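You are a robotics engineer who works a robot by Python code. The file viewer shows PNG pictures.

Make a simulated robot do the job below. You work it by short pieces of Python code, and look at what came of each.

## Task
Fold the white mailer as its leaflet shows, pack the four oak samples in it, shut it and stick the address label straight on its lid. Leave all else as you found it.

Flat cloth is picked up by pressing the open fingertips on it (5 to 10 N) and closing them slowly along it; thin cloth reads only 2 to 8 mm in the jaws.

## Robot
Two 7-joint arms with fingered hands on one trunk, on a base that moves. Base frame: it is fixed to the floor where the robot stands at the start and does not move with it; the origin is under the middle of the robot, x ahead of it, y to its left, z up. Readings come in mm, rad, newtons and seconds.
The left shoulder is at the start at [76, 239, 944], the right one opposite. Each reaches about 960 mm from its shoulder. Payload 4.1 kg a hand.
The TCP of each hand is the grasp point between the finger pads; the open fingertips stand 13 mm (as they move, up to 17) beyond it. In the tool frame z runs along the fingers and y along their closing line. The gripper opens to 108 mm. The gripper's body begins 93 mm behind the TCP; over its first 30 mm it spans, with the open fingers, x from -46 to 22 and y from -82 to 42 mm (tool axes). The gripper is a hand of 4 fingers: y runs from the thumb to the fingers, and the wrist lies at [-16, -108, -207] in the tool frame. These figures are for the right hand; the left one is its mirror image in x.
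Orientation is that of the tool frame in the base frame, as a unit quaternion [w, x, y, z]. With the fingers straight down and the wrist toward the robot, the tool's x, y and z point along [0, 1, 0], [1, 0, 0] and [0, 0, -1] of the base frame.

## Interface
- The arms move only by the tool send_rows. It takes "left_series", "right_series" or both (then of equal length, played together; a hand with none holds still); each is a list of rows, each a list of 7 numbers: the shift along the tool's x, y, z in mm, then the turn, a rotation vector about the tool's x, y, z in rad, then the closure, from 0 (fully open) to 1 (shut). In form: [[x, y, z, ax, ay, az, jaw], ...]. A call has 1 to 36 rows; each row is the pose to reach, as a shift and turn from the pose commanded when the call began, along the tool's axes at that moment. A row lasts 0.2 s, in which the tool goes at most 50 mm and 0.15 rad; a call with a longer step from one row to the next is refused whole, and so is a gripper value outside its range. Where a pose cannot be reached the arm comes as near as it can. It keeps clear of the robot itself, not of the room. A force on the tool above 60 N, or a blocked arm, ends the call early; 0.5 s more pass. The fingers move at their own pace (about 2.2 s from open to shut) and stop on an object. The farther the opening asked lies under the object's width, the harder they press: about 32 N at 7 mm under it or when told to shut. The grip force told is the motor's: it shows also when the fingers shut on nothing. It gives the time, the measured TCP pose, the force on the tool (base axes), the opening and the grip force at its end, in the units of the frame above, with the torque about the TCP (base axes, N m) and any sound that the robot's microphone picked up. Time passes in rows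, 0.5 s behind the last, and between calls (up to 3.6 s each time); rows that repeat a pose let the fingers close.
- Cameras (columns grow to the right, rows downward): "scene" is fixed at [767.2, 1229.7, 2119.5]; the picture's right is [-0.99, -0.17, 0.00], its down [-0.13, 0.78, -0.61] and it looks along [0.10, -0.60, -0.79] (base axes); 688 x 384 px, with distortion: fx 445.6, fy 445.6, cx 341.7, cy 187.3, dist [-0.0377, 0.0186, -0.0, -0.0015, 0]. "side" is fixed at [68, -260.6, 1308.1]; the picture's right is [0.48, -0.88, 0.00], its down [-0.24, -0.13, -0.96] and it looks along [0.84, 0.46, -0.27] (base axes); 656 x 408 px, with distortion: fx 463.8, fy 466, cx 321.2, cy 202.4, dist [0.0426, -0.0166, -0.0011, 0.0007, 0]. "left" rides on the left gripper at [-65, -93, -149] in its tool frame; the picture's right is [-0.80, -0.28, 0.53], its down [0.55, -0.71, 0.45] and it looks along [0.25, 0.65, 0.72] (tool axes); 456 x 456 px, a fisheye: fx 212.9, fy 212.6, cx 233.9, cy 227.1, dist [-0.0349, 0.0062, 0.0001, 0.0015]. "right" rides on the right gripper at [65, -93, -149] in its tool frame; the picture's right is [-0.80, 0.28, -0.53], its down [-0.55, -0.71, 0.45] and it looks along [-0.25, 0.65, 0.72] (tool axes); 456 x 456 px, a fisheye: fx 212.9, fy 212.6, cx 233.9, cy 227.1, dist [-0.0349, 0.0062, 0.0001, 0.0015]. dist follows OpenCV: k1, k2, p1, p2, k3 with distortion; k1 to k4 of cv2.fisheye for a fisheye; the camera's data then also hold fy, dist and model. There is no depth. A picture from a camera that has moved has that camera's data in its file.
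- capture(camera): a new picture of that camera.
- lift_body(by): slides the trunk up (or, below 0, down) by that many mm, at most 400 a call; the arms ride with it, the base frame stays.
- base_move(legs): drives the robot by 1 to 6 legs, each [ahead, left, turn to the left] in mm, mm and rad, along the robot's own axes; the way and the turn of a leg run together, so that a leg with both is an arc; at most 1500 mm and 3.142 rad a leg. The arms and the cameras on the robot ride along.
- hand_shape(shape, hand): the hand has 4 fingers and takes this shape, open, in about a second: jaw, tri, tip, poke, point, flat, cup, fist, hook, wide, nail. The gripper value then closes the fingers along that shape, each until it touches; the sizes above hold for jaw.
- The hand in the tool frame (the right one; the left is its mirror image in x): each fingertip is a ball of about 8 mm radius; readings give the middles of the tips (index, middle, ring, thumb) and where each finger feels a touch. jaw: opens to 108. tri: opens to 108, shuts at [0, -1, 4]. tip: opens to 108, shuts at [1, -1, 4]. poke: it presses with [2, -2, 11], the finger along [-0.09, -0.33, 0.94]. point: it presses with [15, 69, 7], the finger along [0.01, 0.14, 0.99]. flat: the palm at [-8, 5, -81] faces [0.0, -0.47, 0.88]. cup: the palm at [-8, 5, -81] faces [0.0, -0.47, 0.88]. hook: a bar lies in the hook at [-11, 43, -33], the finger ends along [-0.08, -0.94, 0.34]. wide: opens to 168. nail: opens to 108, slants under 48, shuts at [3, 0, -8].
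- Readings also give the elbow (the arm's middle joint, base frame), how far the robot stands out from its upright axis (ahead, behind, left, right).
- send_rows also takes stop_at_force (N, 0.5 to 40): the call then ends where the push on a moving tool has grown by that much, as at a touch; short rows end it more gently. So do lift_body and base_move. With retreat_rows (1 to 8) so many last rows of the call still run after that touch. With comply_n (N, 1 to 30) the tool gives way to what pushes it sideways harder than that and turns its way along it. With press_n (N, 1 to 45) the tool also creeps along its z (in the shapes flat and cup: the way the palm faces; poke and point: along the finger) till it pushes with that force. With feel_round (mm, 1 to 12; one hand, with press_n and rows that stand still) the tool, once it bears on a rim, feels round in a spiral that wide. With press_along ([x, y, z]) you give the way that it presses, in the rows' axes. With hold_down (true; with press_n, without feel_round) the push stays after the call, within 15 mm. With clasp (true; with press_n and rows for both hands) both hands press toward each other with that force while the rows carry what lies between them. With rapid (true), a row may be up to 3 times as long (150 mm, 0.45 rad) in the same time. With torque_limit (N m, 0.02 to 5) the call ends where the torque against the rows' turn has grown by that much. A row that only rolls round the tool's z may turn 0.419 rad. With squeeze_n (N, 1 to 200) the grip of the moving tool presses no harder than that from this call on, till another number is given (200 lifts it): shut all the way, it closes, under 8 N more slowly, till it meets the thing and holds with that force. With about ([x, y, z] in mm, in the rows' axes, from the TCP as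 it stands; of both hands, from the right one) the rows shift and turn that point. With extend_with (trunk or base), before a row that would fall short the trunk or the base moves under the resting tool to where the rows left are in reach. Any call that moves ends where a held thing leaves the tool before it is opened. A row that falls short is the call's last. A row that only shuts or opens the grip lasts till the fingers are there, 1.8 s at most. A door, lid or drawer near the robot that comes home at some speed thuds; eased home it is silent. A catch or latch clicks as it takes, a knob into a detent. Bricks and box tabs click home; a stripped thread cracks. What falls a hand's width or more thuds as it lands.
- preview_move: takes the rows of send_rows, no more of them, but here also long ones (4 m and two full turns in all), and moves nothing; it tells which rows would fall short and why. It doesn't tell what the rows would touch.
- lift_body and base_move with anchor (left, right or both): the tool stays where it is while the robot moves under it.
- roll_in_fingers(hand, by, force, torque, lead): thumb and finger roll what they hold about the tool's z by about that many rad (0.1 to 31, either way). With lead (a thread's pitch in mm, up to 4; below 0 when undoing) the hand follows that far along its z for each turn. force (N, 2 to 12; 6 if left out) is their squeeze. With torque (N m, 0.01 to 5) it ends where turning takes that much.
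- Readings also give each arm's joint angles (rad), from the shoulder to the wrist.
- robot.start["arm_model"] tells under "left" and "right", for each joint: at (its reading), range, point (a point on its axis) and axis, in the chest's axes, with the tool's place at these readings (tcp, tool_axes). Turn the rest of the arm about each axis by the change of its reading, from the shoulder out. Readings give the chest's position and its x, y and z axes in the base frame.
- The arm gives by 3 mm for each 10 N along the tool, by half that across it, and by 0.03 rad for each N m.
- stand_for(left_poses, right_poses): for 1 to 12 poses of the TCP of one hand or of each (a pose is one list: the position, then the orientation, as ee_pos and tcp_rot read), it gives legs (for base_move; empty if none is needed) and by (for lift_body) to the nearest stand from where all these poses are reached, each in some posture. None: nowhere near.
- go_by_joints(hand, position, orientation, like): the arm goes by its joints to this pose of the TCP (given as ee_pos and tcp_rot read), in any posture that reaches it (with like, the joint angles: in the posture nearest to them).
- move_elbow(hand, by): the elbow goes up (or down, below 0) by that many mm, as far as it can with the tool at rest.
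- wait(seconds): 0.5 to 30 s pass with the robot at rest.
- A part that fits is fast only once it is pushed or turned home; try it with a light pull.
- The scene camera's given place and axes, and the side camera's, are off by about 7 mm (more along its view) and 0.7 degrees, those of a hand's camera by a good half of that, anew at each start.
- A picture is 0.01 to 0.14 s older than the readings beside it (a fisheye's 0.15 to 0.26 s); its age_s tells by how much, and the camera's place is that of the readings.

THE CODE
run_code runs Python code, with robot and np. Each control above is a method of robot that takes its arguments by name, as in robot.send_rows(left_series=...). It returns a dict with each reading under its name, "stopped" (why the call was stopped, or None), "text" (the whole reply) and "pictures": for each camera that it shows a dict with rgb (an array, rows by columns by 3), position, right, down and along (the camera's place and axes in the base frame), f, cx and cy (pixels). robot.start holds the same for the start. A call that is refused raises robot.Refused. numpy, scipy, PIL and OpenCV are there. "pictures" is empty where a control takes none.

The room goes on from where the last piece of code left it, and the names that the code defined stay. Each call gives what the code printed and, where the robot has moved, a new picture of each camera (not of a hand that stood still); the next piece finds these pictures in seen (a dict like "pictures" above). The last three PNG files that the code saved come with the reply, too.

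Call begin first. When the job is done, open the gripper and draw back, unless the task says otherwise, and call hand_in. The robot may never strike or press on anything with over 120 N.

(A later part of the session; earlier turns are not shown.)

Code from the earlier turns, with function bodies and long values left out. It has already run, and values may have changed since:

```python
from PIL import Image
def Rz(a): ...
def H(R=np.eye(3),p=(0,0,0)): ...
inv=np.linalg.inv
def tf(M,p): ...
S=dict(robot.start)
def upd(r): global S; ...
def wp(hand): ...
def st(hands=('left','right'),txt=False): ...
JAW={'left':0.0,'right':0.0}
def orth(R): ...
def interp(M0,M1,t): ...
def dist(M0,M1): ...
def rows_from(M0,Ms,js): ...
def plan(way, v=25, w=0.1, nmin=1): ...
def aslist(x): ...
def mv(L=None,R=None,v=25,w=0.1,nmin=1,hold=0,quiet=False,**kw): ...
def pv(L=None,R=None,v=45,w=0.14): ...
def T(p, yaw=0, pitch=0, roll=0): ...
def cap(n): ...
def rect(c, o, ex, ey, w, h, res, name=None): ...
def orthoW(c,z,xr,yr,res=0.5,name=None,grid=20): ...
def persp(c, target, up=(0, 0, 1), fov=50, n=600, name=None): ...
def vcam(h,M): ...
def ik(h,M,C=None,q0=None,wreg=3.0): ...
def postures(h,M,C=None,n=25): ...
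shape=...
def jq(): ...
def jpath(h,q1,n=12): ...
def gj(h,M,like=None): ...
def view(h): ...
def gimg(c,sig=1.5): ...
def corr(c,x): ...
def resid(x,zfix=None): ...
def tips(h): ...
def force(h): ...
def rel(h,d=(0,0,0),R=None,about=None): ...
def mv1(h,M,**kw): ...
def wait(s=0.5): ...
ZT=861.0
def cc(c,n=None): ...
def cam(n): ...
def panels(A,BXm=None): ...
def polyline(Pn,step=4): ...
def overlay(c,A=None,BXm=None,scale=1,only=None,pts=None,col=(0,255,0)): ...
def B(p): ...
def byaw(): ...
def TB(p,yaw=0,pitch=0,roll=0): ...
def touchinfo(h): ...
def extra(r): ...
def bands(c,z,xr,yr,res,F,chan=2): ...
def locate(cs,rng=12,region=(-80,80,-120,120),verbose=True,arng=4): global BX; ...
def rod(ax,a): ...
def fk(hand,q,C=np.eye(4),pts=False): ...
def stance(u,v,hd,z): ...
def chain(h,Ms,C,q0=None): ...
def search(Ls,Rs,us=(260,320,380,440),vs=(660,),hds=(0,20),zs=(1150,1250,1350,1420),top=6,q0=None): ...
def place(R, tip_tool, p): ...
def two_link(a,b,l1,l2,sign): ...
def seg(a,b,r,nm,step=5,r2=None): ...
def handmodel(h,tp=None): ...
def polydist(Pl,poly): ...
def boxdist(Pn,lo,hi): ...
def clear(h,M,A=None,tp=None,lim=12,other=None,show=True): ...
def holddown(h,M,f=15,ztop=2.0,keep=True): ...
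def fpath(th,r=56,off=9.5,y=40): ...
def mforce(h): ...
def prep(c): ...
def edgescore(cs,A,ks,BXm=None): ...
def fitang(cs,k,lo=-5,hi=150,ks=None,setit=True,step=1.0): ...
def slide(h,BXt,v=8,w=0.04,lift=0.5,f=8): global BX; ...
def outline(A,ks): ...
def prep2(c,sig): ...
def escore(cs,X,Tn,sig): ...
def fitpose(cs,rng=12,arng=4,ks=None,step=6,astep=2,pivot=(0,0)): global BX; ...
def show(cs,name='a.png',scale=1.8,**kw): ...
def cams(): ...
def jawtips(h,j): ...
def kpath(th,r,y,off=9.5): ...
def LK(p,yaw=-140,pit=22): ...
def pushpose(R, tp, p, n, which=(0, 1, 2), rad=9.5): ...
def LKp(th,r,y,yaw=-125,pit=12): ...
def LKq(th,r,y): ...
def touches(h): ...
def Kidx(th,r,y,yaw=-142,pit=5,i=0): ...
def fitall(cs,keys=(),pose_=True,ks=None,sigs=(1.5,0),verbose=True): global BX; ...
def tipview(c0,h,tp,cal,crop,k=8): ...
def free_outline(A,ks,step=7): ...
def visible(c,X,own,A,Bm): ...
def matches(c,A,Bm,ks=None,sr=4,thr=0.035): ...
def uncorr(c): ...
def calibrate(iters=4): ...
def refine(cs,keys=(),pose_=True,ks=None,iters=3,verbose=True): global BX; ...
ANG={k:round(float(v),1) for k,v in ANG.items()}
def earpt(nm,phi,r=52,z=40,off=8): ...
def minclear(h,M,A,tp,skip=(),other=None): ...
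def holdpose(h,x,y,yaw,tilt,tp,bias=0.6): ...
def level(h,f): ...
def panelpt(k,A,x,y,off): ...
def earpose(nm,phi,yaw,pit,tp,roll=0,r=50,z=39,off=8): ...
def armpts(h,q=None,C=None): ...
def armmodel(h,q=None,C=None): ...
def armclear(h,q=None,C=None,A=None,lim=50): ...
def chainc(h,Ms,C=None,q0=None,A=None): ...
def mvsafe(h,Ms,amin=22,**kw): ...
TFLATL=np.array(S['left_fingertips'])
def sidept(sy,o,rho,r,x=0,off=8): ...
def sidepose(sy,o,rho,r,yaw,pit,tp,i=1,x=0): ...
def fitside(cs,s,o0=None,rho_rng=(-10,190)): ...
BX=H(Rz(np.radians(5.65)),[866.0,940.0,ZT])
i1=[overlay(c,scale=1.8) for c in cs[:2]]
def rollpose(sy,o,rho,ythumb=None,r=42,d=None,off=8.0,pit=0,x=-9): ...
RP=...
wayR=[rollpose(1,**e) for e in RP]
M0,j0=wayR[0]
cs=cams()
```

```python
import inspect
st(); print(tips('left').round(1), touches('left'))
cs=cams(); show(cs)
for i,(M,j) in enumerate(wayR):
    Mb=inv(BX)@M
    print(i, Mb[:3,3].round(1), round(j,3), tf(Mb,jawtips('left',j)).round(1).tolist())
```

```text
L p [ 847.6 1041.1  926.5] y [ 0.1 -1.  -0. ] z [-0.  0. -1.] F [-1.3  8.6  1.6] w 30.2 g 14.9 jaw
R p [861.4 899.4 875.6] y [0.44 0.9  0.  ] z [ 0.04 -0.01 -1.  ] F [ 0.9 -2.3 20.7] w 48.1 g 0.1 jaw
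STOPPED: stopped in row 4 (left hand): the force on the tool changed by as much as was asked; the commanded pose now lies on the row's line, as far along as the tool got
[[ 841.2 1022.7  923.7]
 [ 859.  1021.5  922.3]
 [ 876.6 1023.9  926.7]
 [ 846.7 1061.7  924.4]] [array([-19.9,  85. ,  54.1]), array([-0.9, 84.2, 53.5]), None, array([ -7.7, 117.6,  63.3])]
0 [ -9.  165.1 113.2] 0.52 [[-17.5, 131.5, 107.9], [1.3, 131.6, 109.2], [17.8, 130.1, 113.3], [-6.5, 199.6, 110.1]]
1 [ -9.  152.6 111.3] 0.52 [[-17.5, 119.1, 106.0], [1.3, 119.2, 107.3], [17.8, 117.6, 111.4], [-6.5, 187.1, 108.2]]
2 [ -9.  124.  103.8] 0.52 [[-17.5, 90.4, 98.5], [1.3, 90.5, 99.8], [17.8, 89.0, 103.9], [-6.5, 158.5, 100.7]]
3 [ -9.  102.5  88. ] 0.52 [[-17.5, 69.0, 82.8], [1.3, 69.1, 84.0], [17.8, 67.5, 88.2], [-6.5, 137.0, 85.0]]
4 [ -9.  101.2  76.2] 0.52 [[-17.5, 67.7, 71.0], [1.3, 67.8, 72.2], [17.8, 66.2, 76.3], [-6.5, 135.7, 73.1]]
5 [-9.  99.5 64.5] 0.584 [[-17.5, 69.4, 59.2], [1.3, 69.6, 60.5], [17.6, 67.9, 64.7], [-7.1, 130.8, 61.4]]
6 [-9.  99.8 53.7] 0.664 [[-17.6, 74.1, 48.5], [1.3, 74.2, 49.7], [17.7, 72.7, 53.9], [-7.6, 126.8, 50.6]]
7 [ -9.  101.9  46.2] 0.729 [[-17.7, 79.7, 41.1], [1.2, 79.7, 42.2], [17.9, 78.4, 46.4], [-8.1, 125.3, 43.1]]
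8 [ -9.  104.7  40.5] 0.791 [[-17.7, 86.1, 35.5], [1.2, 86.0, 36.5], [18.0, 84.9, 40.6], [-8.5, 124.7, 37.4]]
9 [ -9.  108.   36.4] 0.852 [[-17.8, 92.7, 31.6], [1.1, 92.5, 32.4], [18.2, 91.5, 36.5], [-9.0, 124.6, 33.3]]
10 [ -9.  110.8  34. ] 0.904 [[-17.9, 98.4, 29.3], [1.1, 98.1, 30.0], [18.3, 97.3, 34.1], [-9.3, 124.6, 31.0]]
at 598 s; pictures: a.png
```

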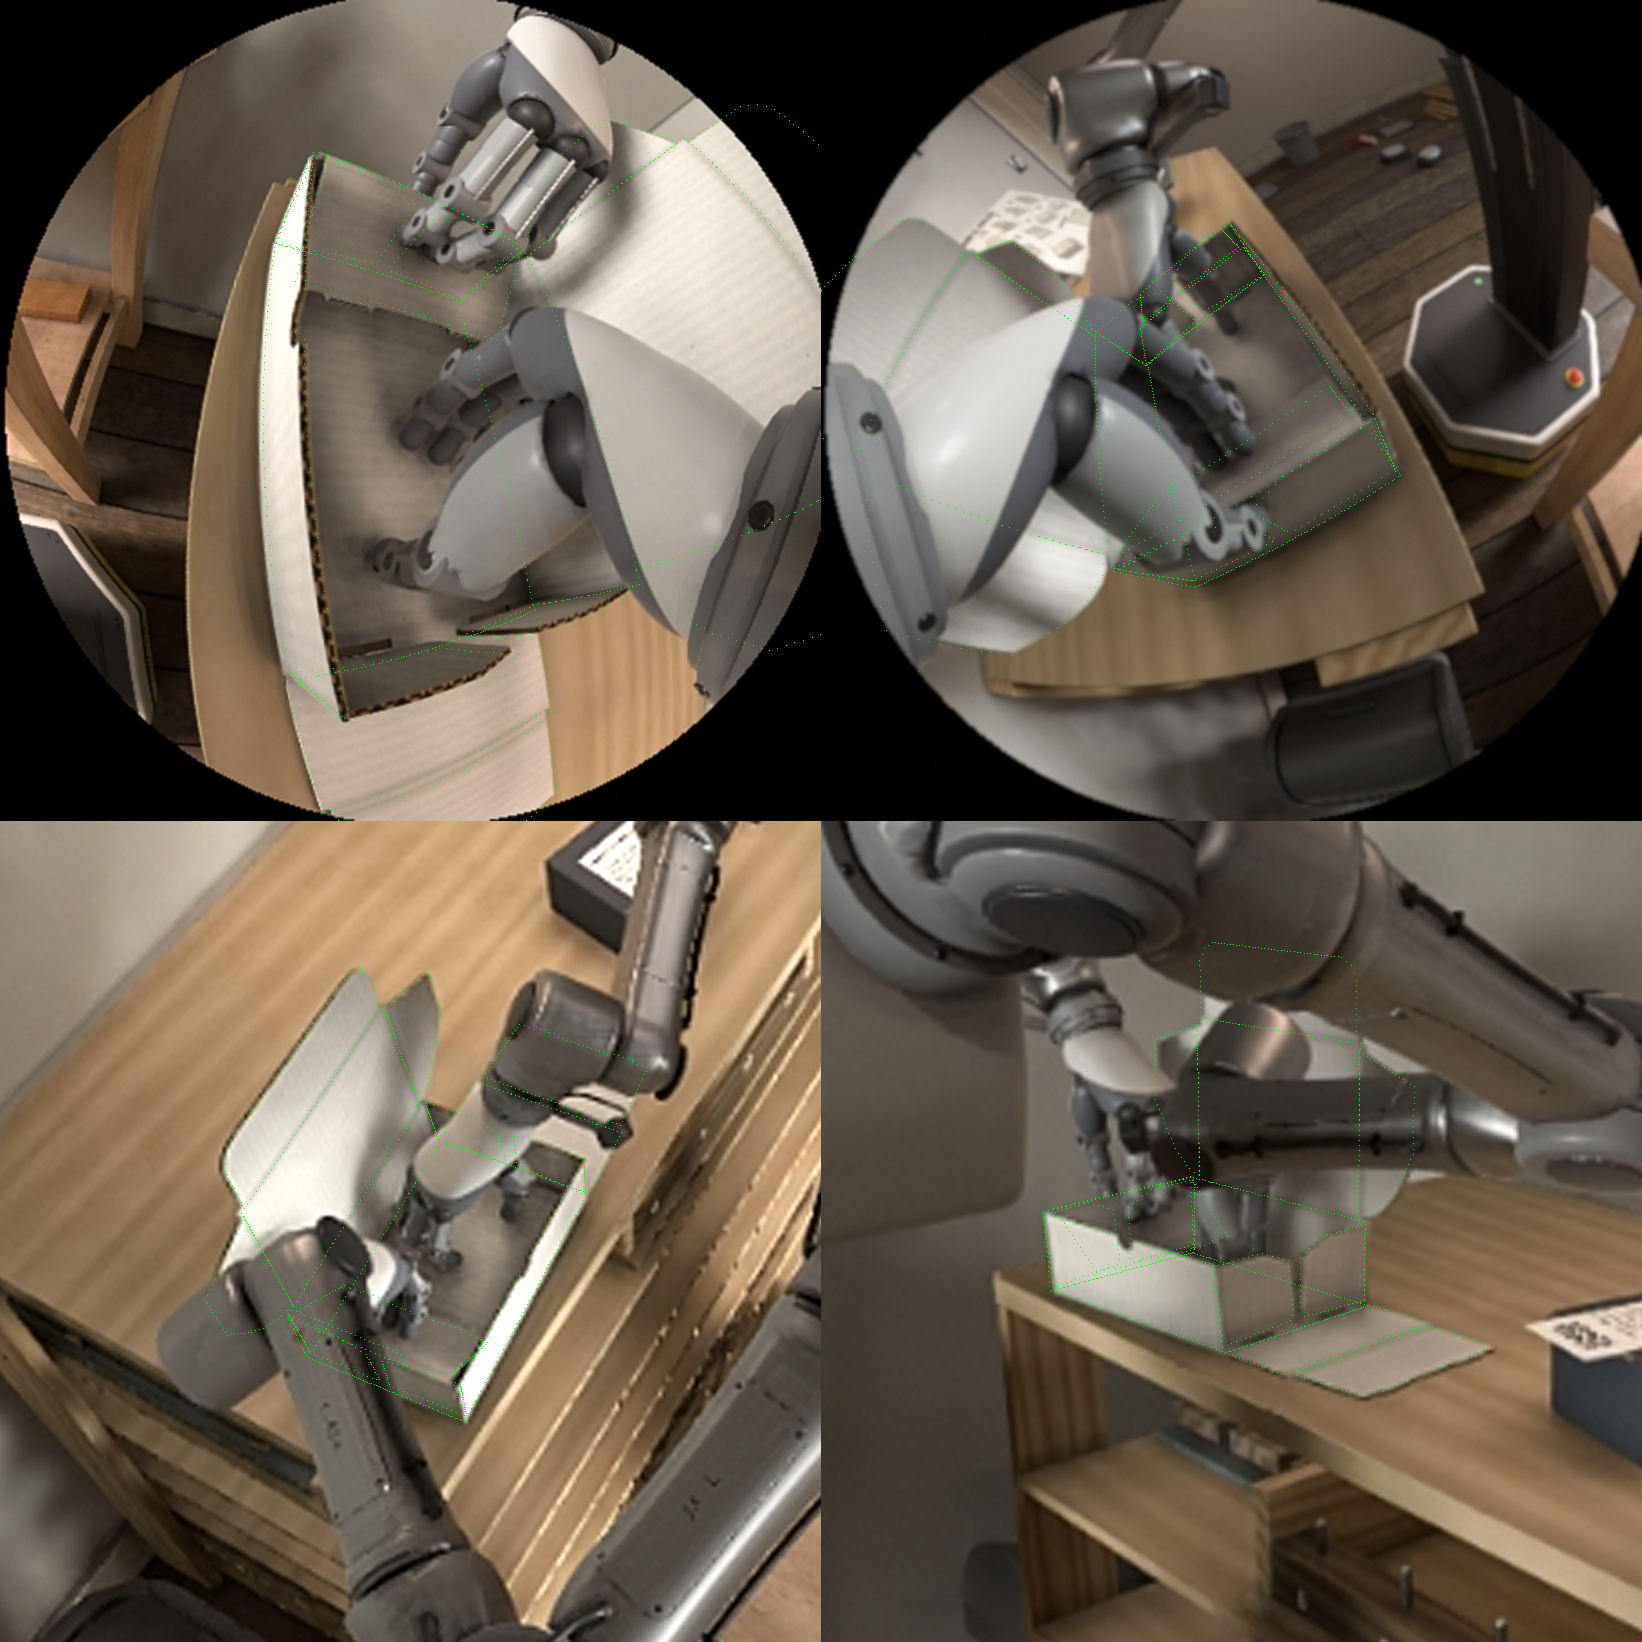

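```python
def bp(h): return (inv(BX)@wp(h))[:3,3].round(1)
def btips(h): return tf(inv(BX),tips(h)).round(1)
print(bp('left'), btips('left').tolist())
M=wp('left'); Mb=inv(BX)@M
M1=Mb.copy(); M1[:3,3]+= [0,4,0]
M2=Mb.copy(); M2[:3,3]+= [0,4.5,-10]
JAW['left']=0.70
r=mv(L=[BX@M1,BX@M2],v=2.5,hold=2)
print(bp('left'), btips('left').tolist(), touches('left'))
```

```text
[ -8.4 102.4  65.5] [[-16.5, 84.7, 62.7], [1.1, 81.8, 61.3], [18.8, 82.4, 65.7], [-7.2, 123.0, 63.4]]
L p [ 847.9 1042.2  919.3] y [ 0.1 -1.   0. ] z [ 0. -0. -1.] F [ 0.6 -1.4  3.5] w 33.6 g 0.1 jaw
   left_mean force : [-0.6, -1.3, 3.81]
   left_touch : [[-10.3, 17.5, 9.6], [4.3, 20.3, 12.3], None, None]
   right_mean force : [-0.22, -1.67, 20.02]
   right_still pressing with : 20
   right_touch : [[13.1, 35.6, 12.2], None, None, [1.7, -35.9, 13.2]]
  off target left 4.4 0.006
[ -7.9 103.5  58.3] [[-16.0, 83.4, 55.1], [2.4, 81.2, 54.6], [19.2, 82.4, 58.0], [-6.3, 126.6, 55.8]] [array([-18.2,  86. ,  48.7]), array([-3.6, 83.2, 46. ]), None, None]
at 601 s; pictures: scene, left, side
```

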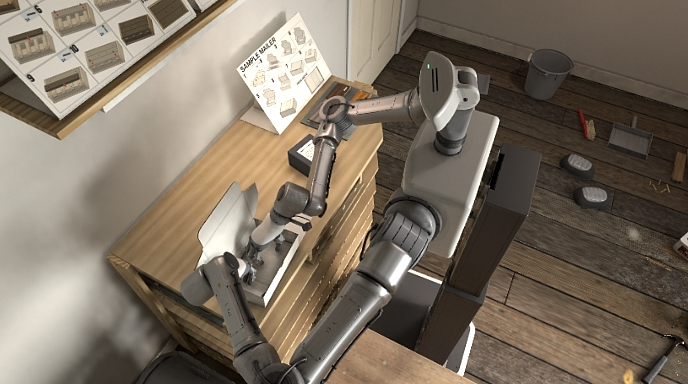

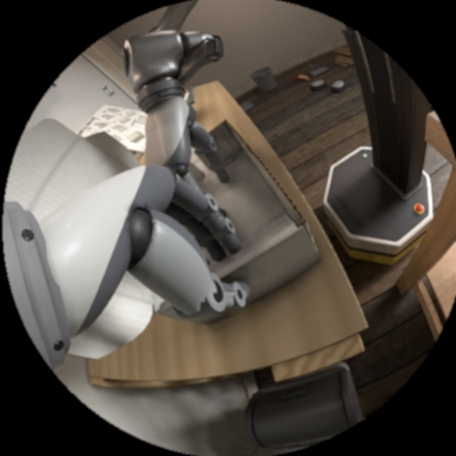

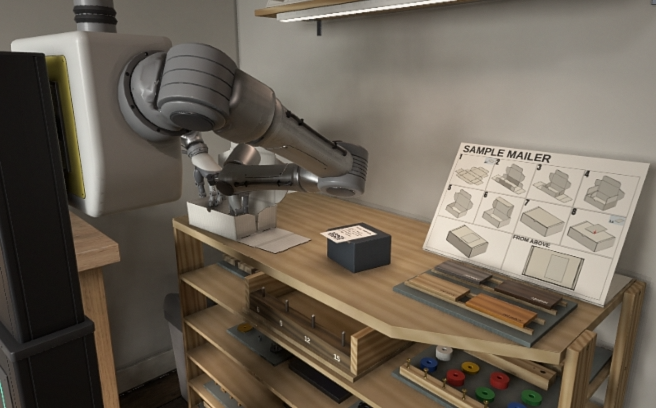

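```python
def goB(h,p,j=None,v=3,hold=2,**kw):
    Mb=inv(BX)@wp(h); Mb[:3,3]=p
    r=mv1(h,(BX@Mb,JAW[h] if j is None else j),v=v,hold=hold,quiet=True,**kw)
    print(bp(h),'w',S[h+'_width'] if h+'_width' in S else '', 'F',np.round(force(h),1),'stop',r['stopped'], '\n  tips',btips(h).tolist(),'\n  touch',[None if t is None else t.tolist() for t in touches(h)])
    for l in r['text'].split('\n'):
        if 'sound' in l.lower() or 'click' in l.lower(): print(l)
    return r
r=goB('left',[-8,103,49],0.70)
r=goB('left',[-8,103.5,42],0.74)
st()
```

```text
[ -8.  102.6  48.8] w 32.1 F [ 0.1 -1.1  3.5] stop None 
  tips [[-15.7, 84.0, 45.4], [1.5, 79.9, 45.6], [19.1, 81.5, 48.5], [-6.4, 125.7, 46.3]] 
  touch [[-15.2, 87.2, 41.9], None, None, [-6.9, 117.8, 46.9]]
[ -7.6 105.3  41.5] w 26.7 F [-1.3  2.5  3.1] stop None 
  tips [[-15.9, 87.1, 37.7], [1.6, 85.9, 37.7], [19.4, 88.0, 41.5], [-6.9, 124.4, 40.0]] 
  touch [[-15.4, 91.7, 35.4], [1.1, 92.2, 35.7], [19.0, 93.5, 40.3], [-6.3, 118.8, 39.7]]
L p [ 848.1 1044.1  902.5] y [ 0.09 -1.   -0.  ] z [ 0.  0. -1.] F [-1.3  2.5  3.1] w 26.7 g 4.7 jaw
R p [861.5 899.8 875.9] y [0.44 0.9  0.01] z [ 0.04 -0.01 -1.  ] F [ 1.2 -0.7 20.8] w 48.7 g 0.1 jaw
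at 603 s; pictures: scene, left, side
```

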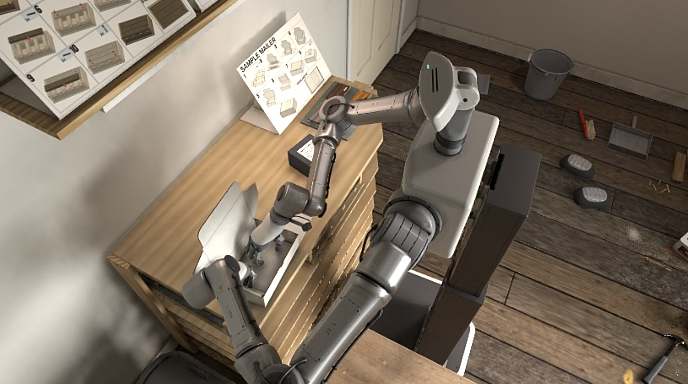

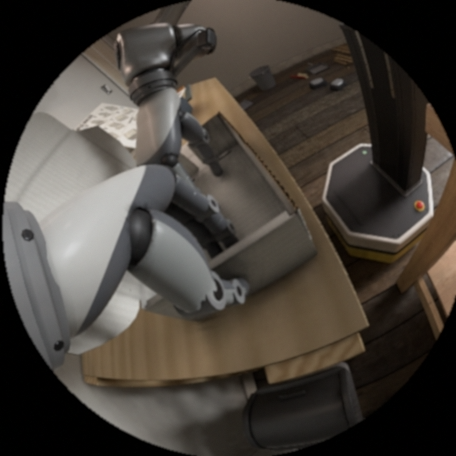

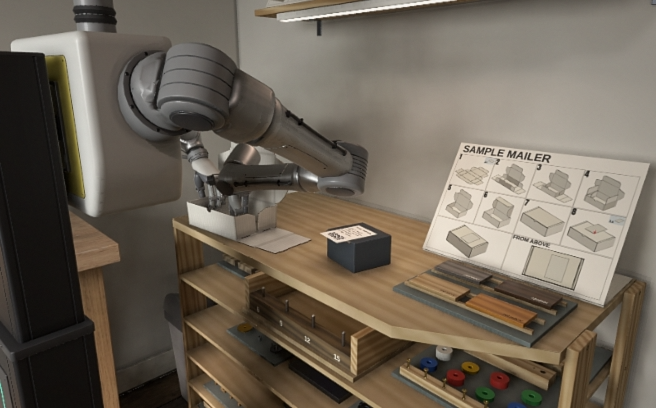

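```python
r=goB('left',[-8,107.5,35],0.80)
r=goB('left',[-8,109.5,30],0.86,v=2)
st()
cs=cams(); ANG.update(sL=83,iL=83); show(cs)
```

```text
[ -8.6 106.6  35.7] w 23.3 F [1.2 0.3 6.5] stop None 
  tips [[-17.9, 89.6, 31.5], [0.6, 88.7, 32.8], [18.1, 90.6, 35.3], [-8.8, 124.9, 33.7]] 
  touch [[-17.9, 94.0, 29.7], [1.3, 95.3, 30.8], [18.2, 95.5, 34.4], [-8.1, 117.9, 33.6]]
[ -8.3 106.9  35.2] w 21.5 F [-2.7 -1.3 17.1] stop None 
  tips [[-16.7, 90.0, 31.4], [1.3, 88.9, 31.4], [18.3, 90.8, 34.8], [-7.5, 123.7, 33.5]] 
  touch [[-16.9, 95.2, 29.1], [0.8, 94.5, 29.0], [18.4, 95.5, 33.0], [-8.3, 117.4, 33.0]]
L p [ 847.2 1045.6  896.2] y [ 0.09 -1.   -0.  ] z [ 0.01  0.   -1.  ] F [-2.7 -1.3 17.1] w 21.5 g 14.8 jaw
R p [860.3 898.9 875.6] y [0.45 0.89 0.  ] z [ 0.03 -0.02 -1.  ] F [-0.3 -2.1 19.2] w 47.3 g 0.1 jaw
at 607 s; pictures: scene, left, side, a.png
```

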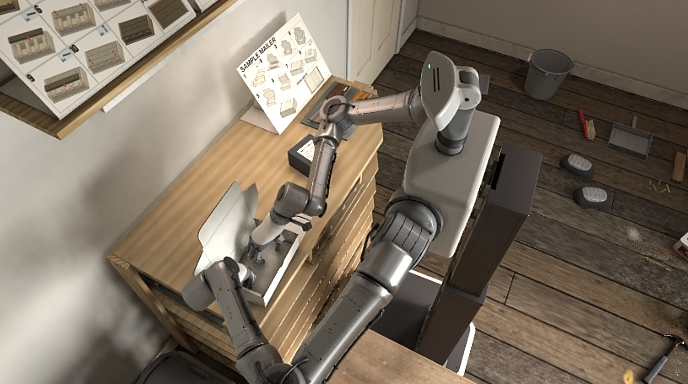

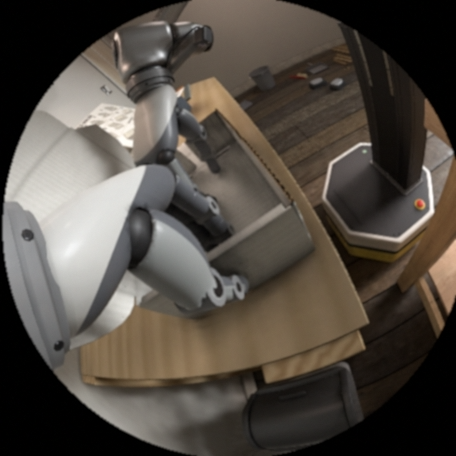

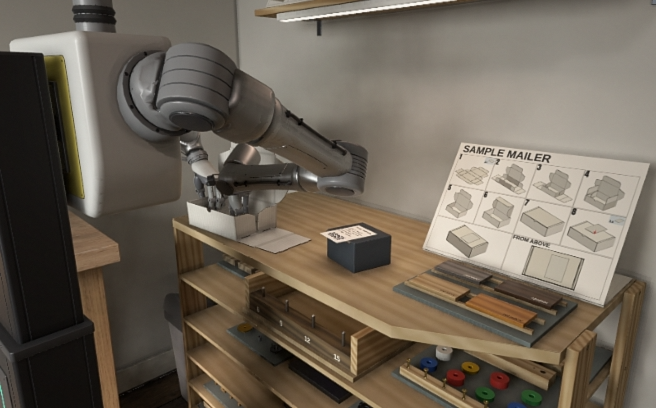

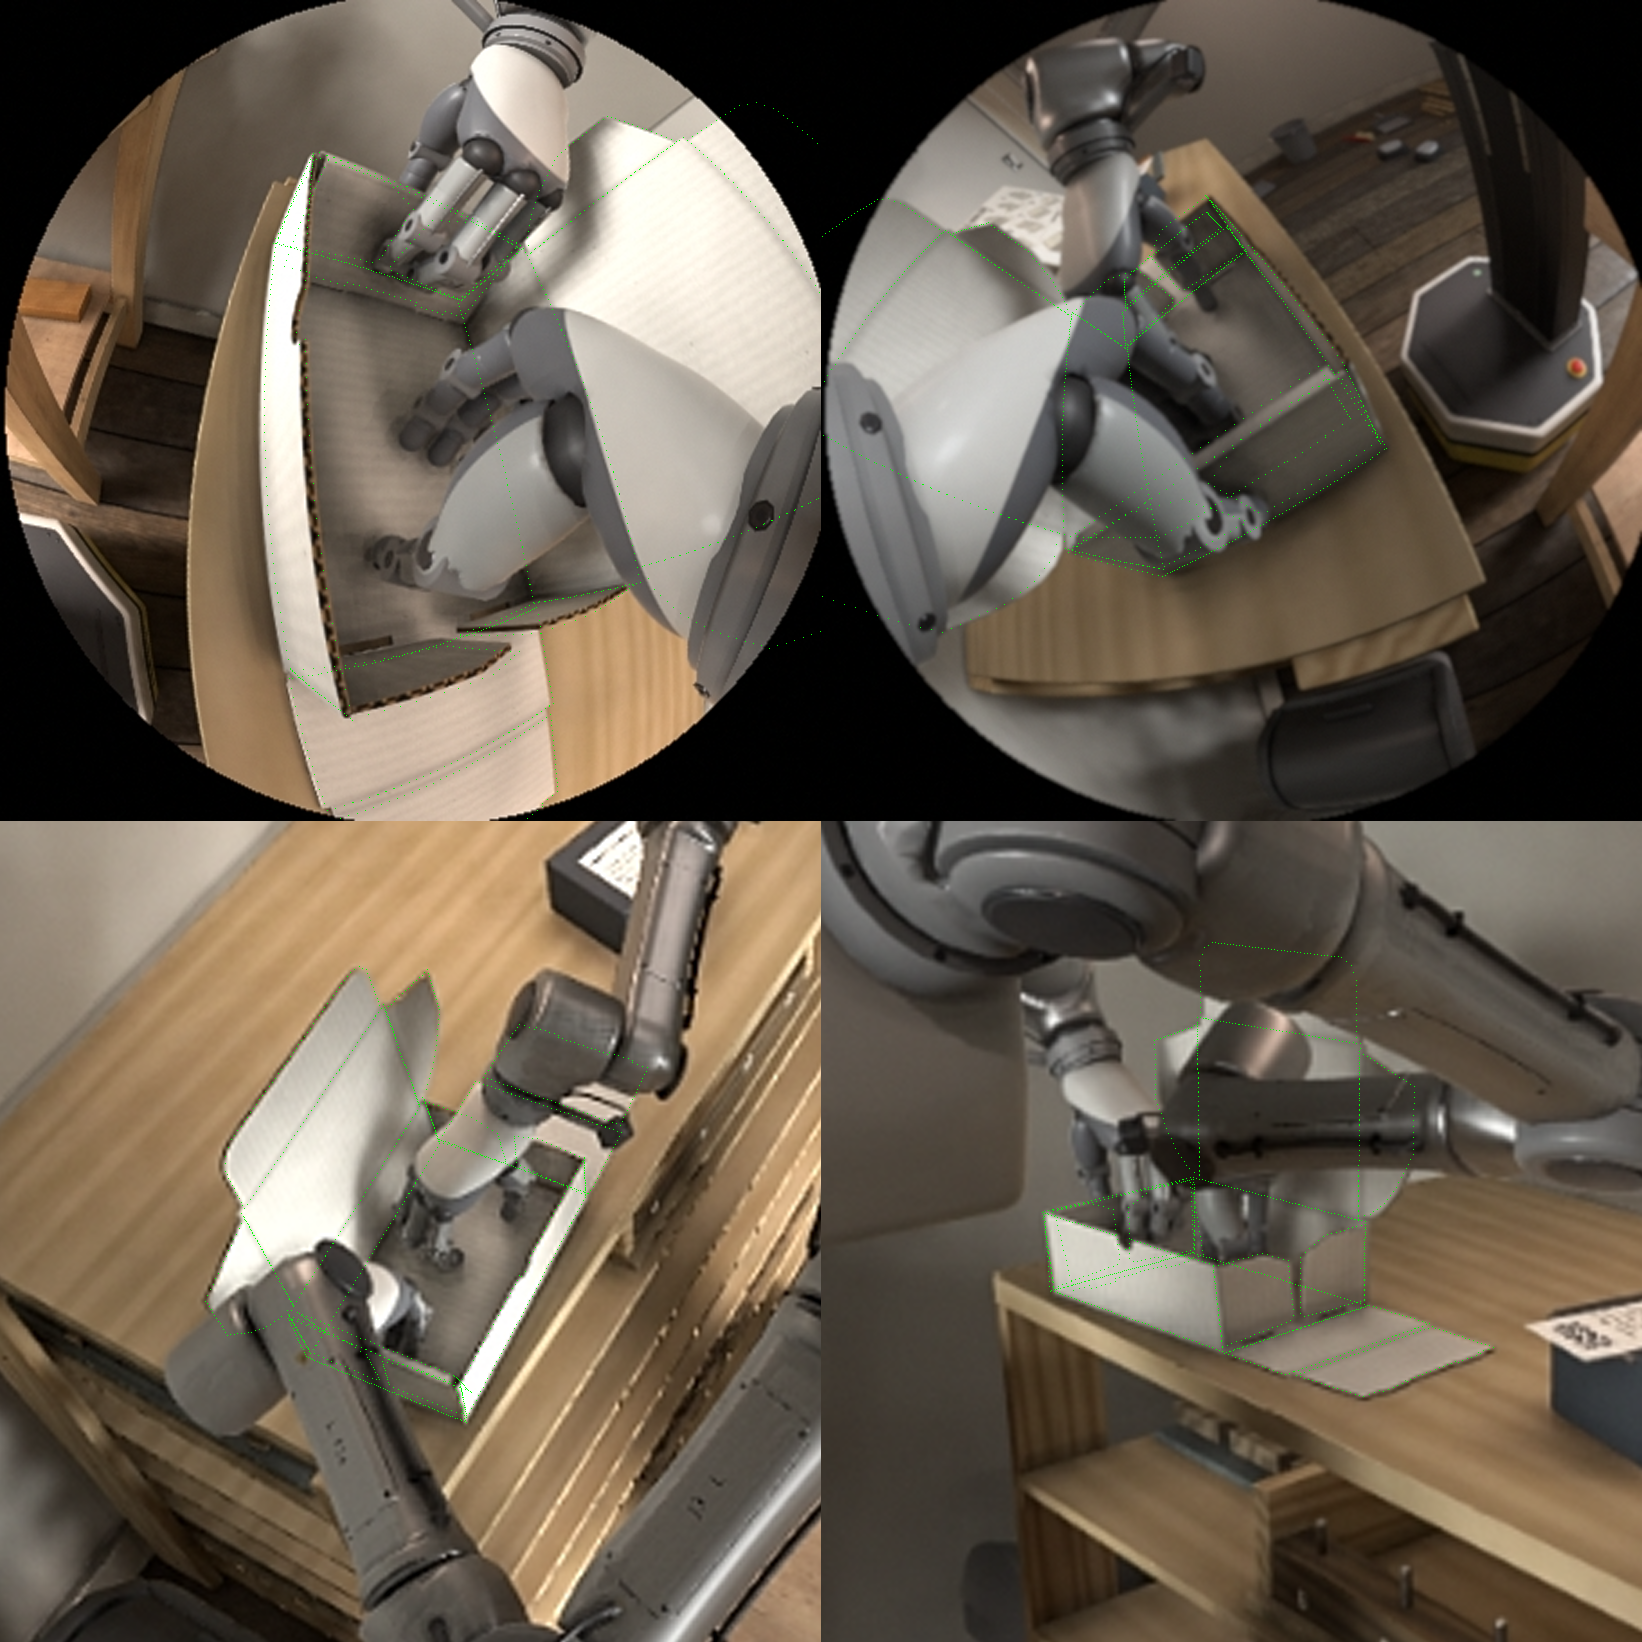

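```python
def nudge(h,d,j=None,n=3,hold=2,frame='B',**kw):
    # shift of the commanded pose by d (box frame)
    Rb=(inv(BX)@wp(h))[:3,:3] if frame=='B' else wp(h)[:3,:3]
    dt=Rb.T@np.array(d,float); j=JAW[h] if j is None else j
    rows=[[*(dt*(i+1)/n),0,0,0,float(j)] for i in range(n)]; rows+=[rows[-1]]*hold
    rows=[[float(x) for x in r_] for r_ in rows]
    r=upd(robot.send_rows(**{h+'_series':rows},**kw)); JAW[h]=j
    rep(h,r); return r
def rep(h,r):
    print(h[0].upper(),bp(h),'w',S.get(h+'_width'),'F',np.round(force(h),1),'stop',r['stopped'],'touch',[None if t is None else t.tolist() for t in touches(h)])
    for l in r['text'].split('\n'):
        if 'sound' in l.lower() or 'click' in l.lower() or 'heard' in l.lower(): print('   ',l)
r=nudge('left',[0,0,5.5],0.86)
print(r['text'])
```

```text
L [ -8.4 107.6  37. ] w 21.5 F [ 0.4 -3.4  5. ] stop None touch [[-16.7, 95.9, 30.5], [1.7, 94.7, 32.0], [18.6, 96.0, 35.0], [-8.4, 117.7, 34.8]]
clock: 608.1
left_ee_pos: [1128.9, 733.3, 898.0]
left_tcp_rot: [0.0, 0.994, -0.111, 0.001]
left_force: [-0.7, -3.3, 5.0]
left_mean force: [-0.82, -2.15, 6.46]
left_moment: [-0.1, 0.03, -0.05]
left_width: 21.5
left_grip_force: 14.7
left_shape: jaw
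left_fingertips: [[-8.2, 17.0, 3.7], [9.8, 16.7, 3.9], [26.8, 15.9, 0.5], [0.0, -16.5, 2.1]]
left_touch: [[-8.2, 11.8, 6.5], [10.2, 12.8, 5.0], [27.1, 11.4, 2.1], [-0.1, -10.1, 2.2]]
left_joint angles: [0.321, 1.292, -0.511, 2.014, 1.801, -1.126, -1.03]
left_elbow: [895.8, 1040.6, 1171.6]
right_ee_pos: [1096.3, 589.5, 875.6]
right_tcp_rot: [0.017, 0.378, 0.926, -0.007]
right_force: [-1.6, -0.5, 20.9]
right_mean force: [-0.91, -0.82, 20.36]
right_still pressing with: 20
right_moment: [-0.42, 0.46, 0.01]
right_width: 47.3
right_grip_force: 1.1
right_shape: jaw
right_fingertips: [[8.8, 29.0, 4.0], [-9.6, 31.0, 3.6], [-26.0, 32.6, 1.0], [-3.2, -32.8, 3.0]]
right_touch: [[12.9, 30.8, 11.6], -, -, [0.0, -35.3, 13.0]]
right_joint angles: [1.121, 0.232, -1.536, 1.808, 0.52, -1.045, 0.962]
right_elbow: [946.5, 175.4, 1106.9]
left joints allow a turn about the tool's z of: [2.793, -2.443]
trunk travel left (down, up): [-776.0, 164.0]
robot x, y, heading: [584.9, 503.4, -0.251]
stands out: [541.0, 289.0, 677.0, 315.0]
chest position: [586.0, 502.6, 1268.8]
chest axes: [[0.9696, -0.2446, -0.0015], [0.2446, 0.9696, -0.0008], [0.0016, 0.0004, 1.0]]
at 608 s; pictures: scene, side
```

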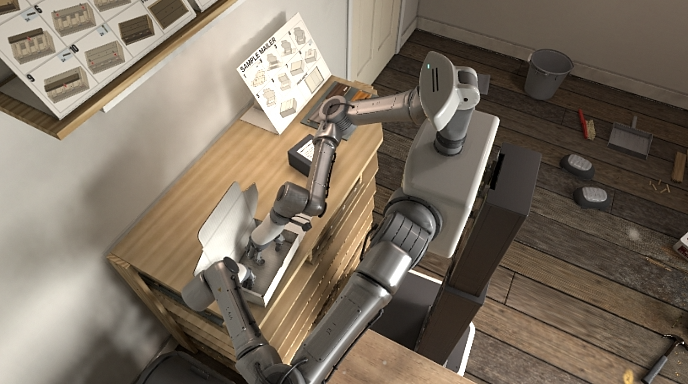

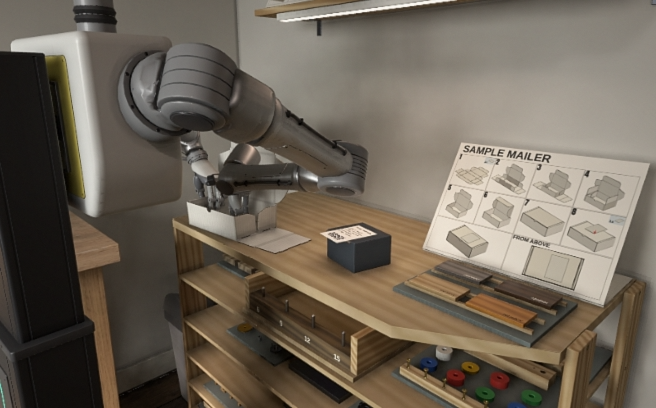

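```python
cs=cams()
```

```text
at 608 s; pictures: none, as the robot has not moved
```

```python
def zoom(c,pb,fov=45,n=800,gain=True):
    v=persp(c,B(pb),fov=fov,n=n); im=v['rgb'].astype(float)
    if gain:
        lo,hi=np.percentile(im,1),np.percentile(im,90); im=np.clip((im-lo)/(hi-lo),0,1)**0.8*255
    v['rgb']=im.astype(np.uint8); return v
v1=zoom(cs[0],[0,95,30],45); v2=zoom(cs[1],[-40,105,50],45)
Image.fromarray(np.hstack([v1['rgb'],v2['rgb']])).save('a.png')
```

```text
at 608 s; pictures: a.png
```

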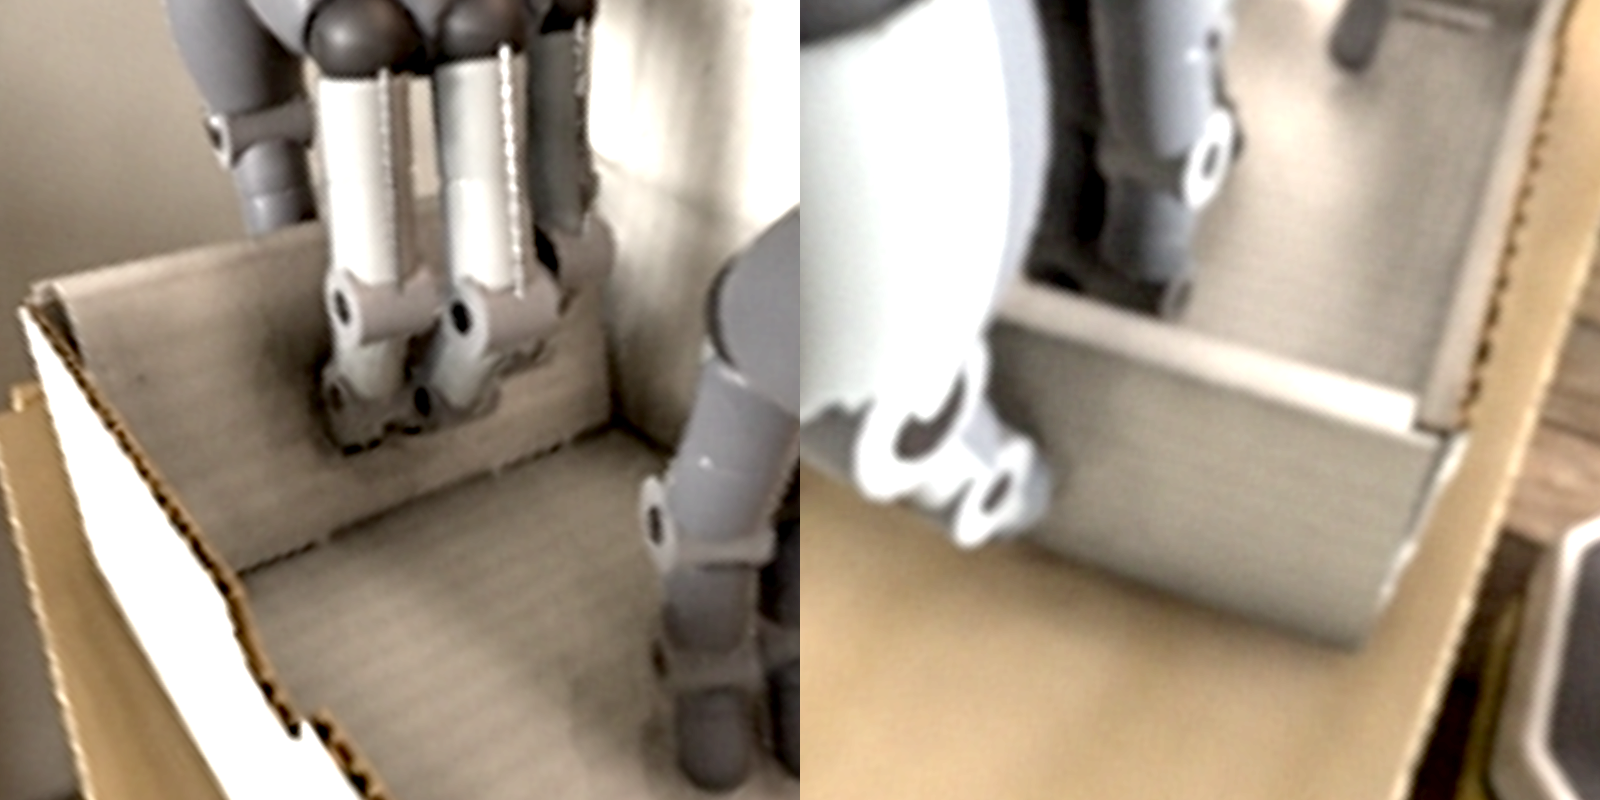

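```python
r=nudge('left',[0,-1,2.5],0.86)
r=nudge('left',[0,0,1.5],0.86)
```

```text
L [ -8.6 107.5  37.3] w 21.2 F [ 2.2 -0.3  2.5] stop None touch [[-16.5, 95.2, 31.0], [1.3, 94.5, 32.1], [18.5, 96.1, 34.6], [-9.2, 118.3, 35.2]]
L [ -8.8 107.6  37.5] w 21.0 F [ 2.3 -0.6  0.3] stop None touch [[-16.4, 95.8, 31.7], [1.2, 95.6, 32.0], [18.2, 97.3, 34.9], [-8.6, 119.3, 35.6]]
at 611 s; pictures: scene, side
```

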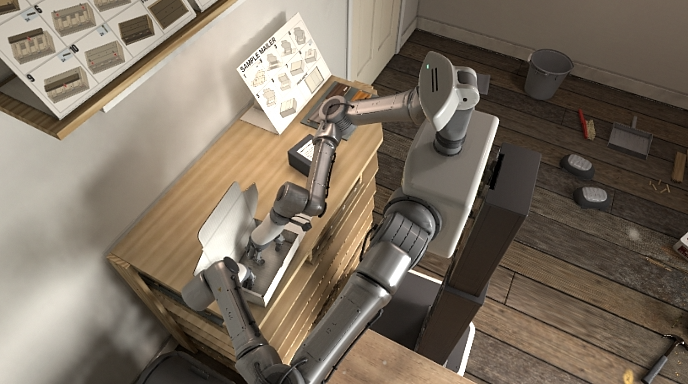

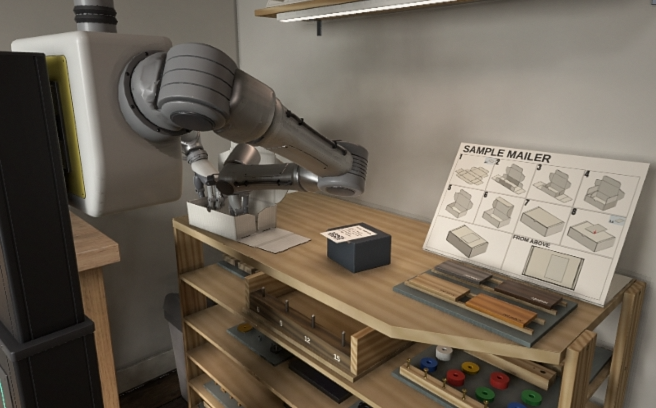

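```python
def twist(h,d,rv,about,j=None,n=4,hold=2,**kw):
    Mb=inv(BX)@wp(h); Rb=Mb[:3,:3]
    dt=Rb.T@np.array(d,float); rt=Rb.T@np.array(rv,float); ab=Rb.T@(np.array(about,float)-Mb[:3,3]); j=JAW[h] if j is None else j
    rows=[[*(dt*(i+1)/n),*(rt*(i+1)/n),float(j)] for i in range(n)]; rows+=[rows[-1]]*hold
    rows=[[float(x) for x in r_] for r_ in rows]
    r=upd(robot.send_rows(**{h+'_series':rows},about=[float(a) for a in ab],**kw)); JAW[h]=j
    rep(h,r); return r
r=twist('left',[0,0,1.0],[-0.08,0,0],[-9,119,35],0.86,hold=3)
```

```text
L [ -8.9 107.8  38.5] w 19.6 F [1.2 1.2 0.2] stop None touch [[-17.3, 96.4, 34.4], [0.2, 96.6, 33.8], [17.6, 98.5, 38.3], [-8.3, 117.1, 34.7]]
at 613 s; pictures: scene, left, side
```

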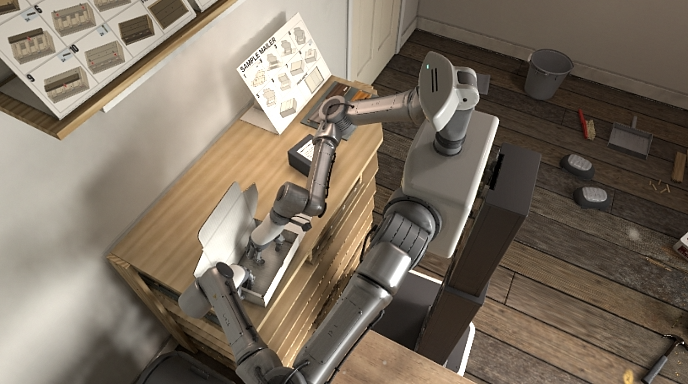

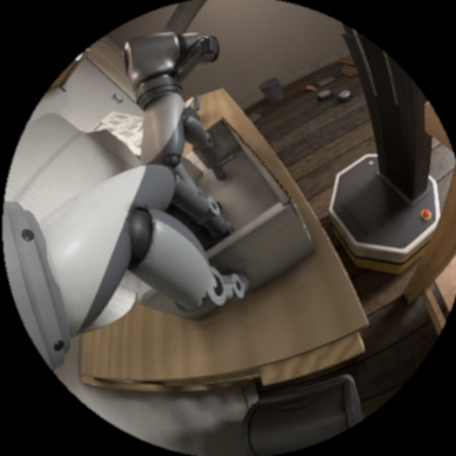

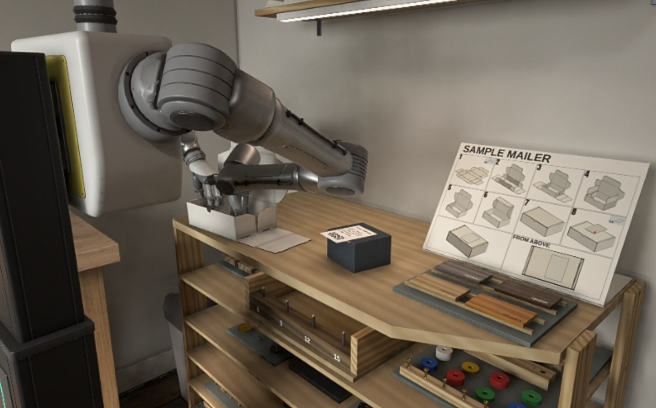

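```python
r=twist('left',[0,0.5,1.5],[-0.08,0,0],[-9,119,35],0.93,hold=4,squeeze_n=20)
print(S['left_grip_force'])
```

```text
L [ -9.4 108.7  40.5] w 16.2 F [ 0.2  3.  -2.1] stop None touch [[-17.6, 99.4, 37.5], [0.2, 99.0, 38.1], [18.1, 100.3, 41.2], [-9.7, 118.4, 35.7]]
19.7
at 615 s; pictures: scene, left, side
```

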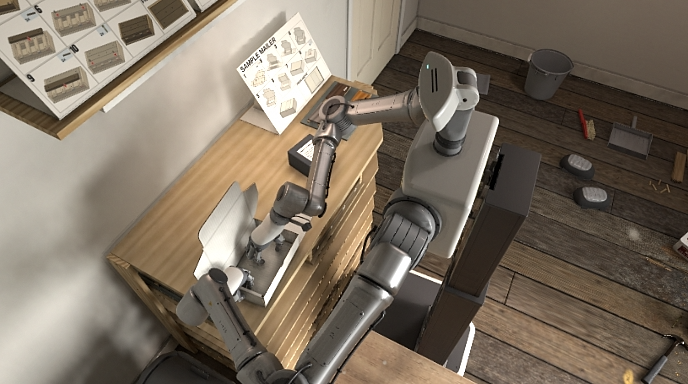

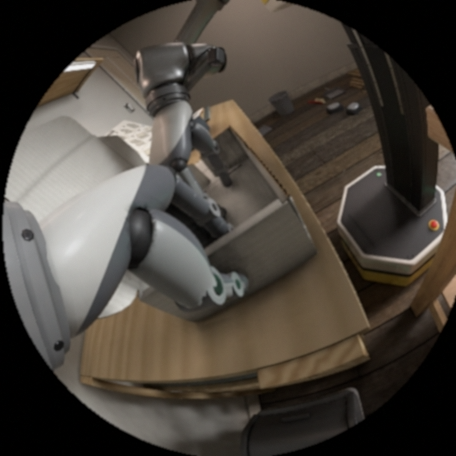

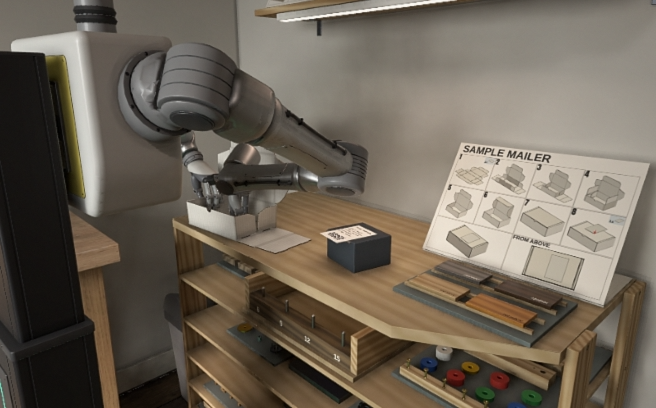

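```python
r=twist('left',[0,2.5,0.5],[-0.03,0,0],[-9,119,35],1.0,hold=5,squeeze_n=26)
print(S['left_grip_force']); print(r['text'][-600:])
```

```text
L [ -8.1 111.5  40.2] w 12.2 F [-0.9  0.  -2.7] stop None touch [[-17.6, 103.1, 37.3], [1.4, 102.8, 38.7], [18.3, 103.9, 42.2], [-8.0, 117.7, 35.2]]
26.1
_shape: jaw
right_fingertips: [[8.8, 29.0, 4.0], [-9.6, 31.0, 3.6], [-26.0, 32.6, 1.0], [-3.2, -32.8, 3.0]]
right_touch: [[12.7, 30.6, 11.7], -, -, [0.2, -35.4, 13.5]]
right_joint angles: [1.119, 0.234, -1.534, 1.813, 0.515, -1.045, 0.963]
right_elbow: [944.1, 174.6, 1106.5]
left joints allow a turn about the tool's z of: [2.443, -0.698]
trunk travel left (down, up): [-776.0, 164.0]
robot x, y, heading: [584.9, 503.5, -0.251]
stands out: [541.0, 289.0, 677.0, 315.0]
chest position: [586.5, 503.2, 1269.0]
chest axes: [[0.9696, -0.2445, -0.0021], [0.2445, 0.9696, -0.0018], [0.0025, 0.0012, 1.0]]
at 617 s; pictures: scene, left, side
```

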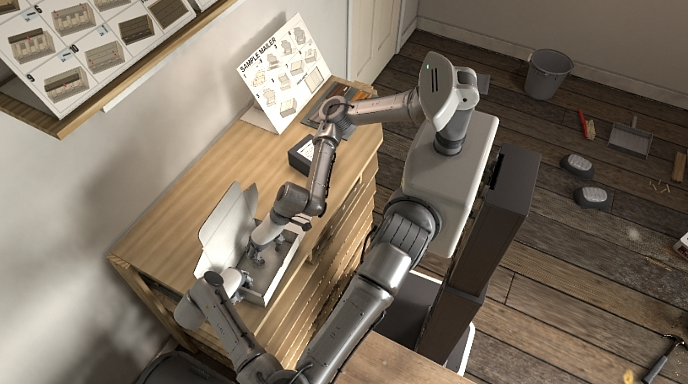

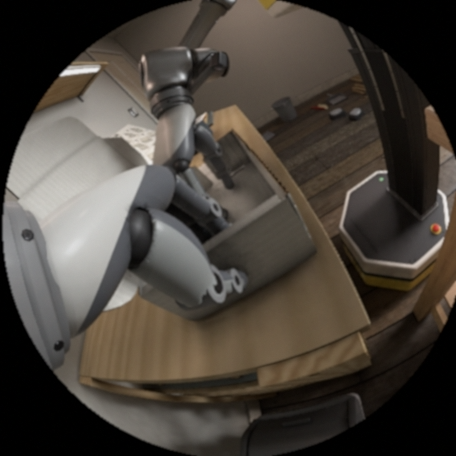

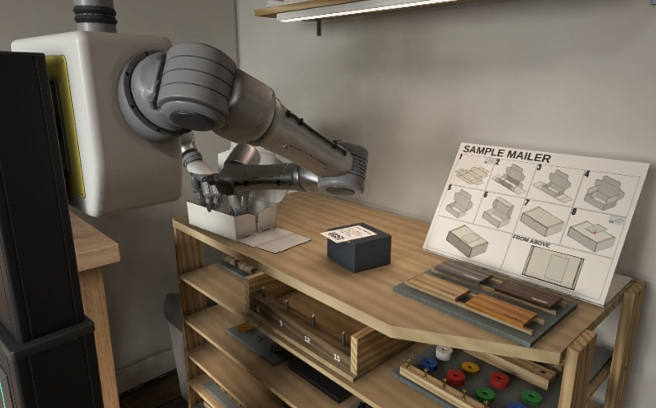

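```python
r=twist('left',[0,1.5,0.0],[-0.02,0,0],[-9,119,35],1.0,hold=6,squeeze_n=33)
print(S['left_grip_force']); print([k for k in r.keys()])
cs=cams(); v1=zoom(cs[0],[0,95,30],45); v2=zoom(cs[1],[-40,105,50],45)
Image.fromarray(np.hstack([v1['rgb'],v2['rgb']])).save('a.png')
```

```text
L [ -6.5 113.7  40.2] w 7.5 F [-1.6  1.4 -3.7] stop None touch [[-15.8, 108.7, 38.4], [2.9, 108.2, 39.7], [21.0, 107.8, 42.3], [-6.9, 118.0, 35.8]]
32.3
['stopped', 'text', 'clock', 'left_ee_pos', 'left_tcp_rot', 'left_force', 'left_mean force', 'left_moment', 'left_width', 'left_grip_force', 'left_shape', 'left_fingertips', 'left_touch', 'left_joint angles', 'left_elbow', 'right_ee_pos', 'right_tcp_rot', 'right_force', 'right_mean force', 'right_still pressing with', 'right_moment', 'right_width', 'right_grip_force', 'right_shape', 'right_fingertips', 'right_touch', 'right_joint angles', 'right_elbow', "left joints allow a turn about the tool's z of", 'trunk travel left (down, up)', 'robot x, y, heading', 'stands out', 'chest position', 'chest axes', 'pictures']
at 620 s; pictures: scene, left, side, a.png
```

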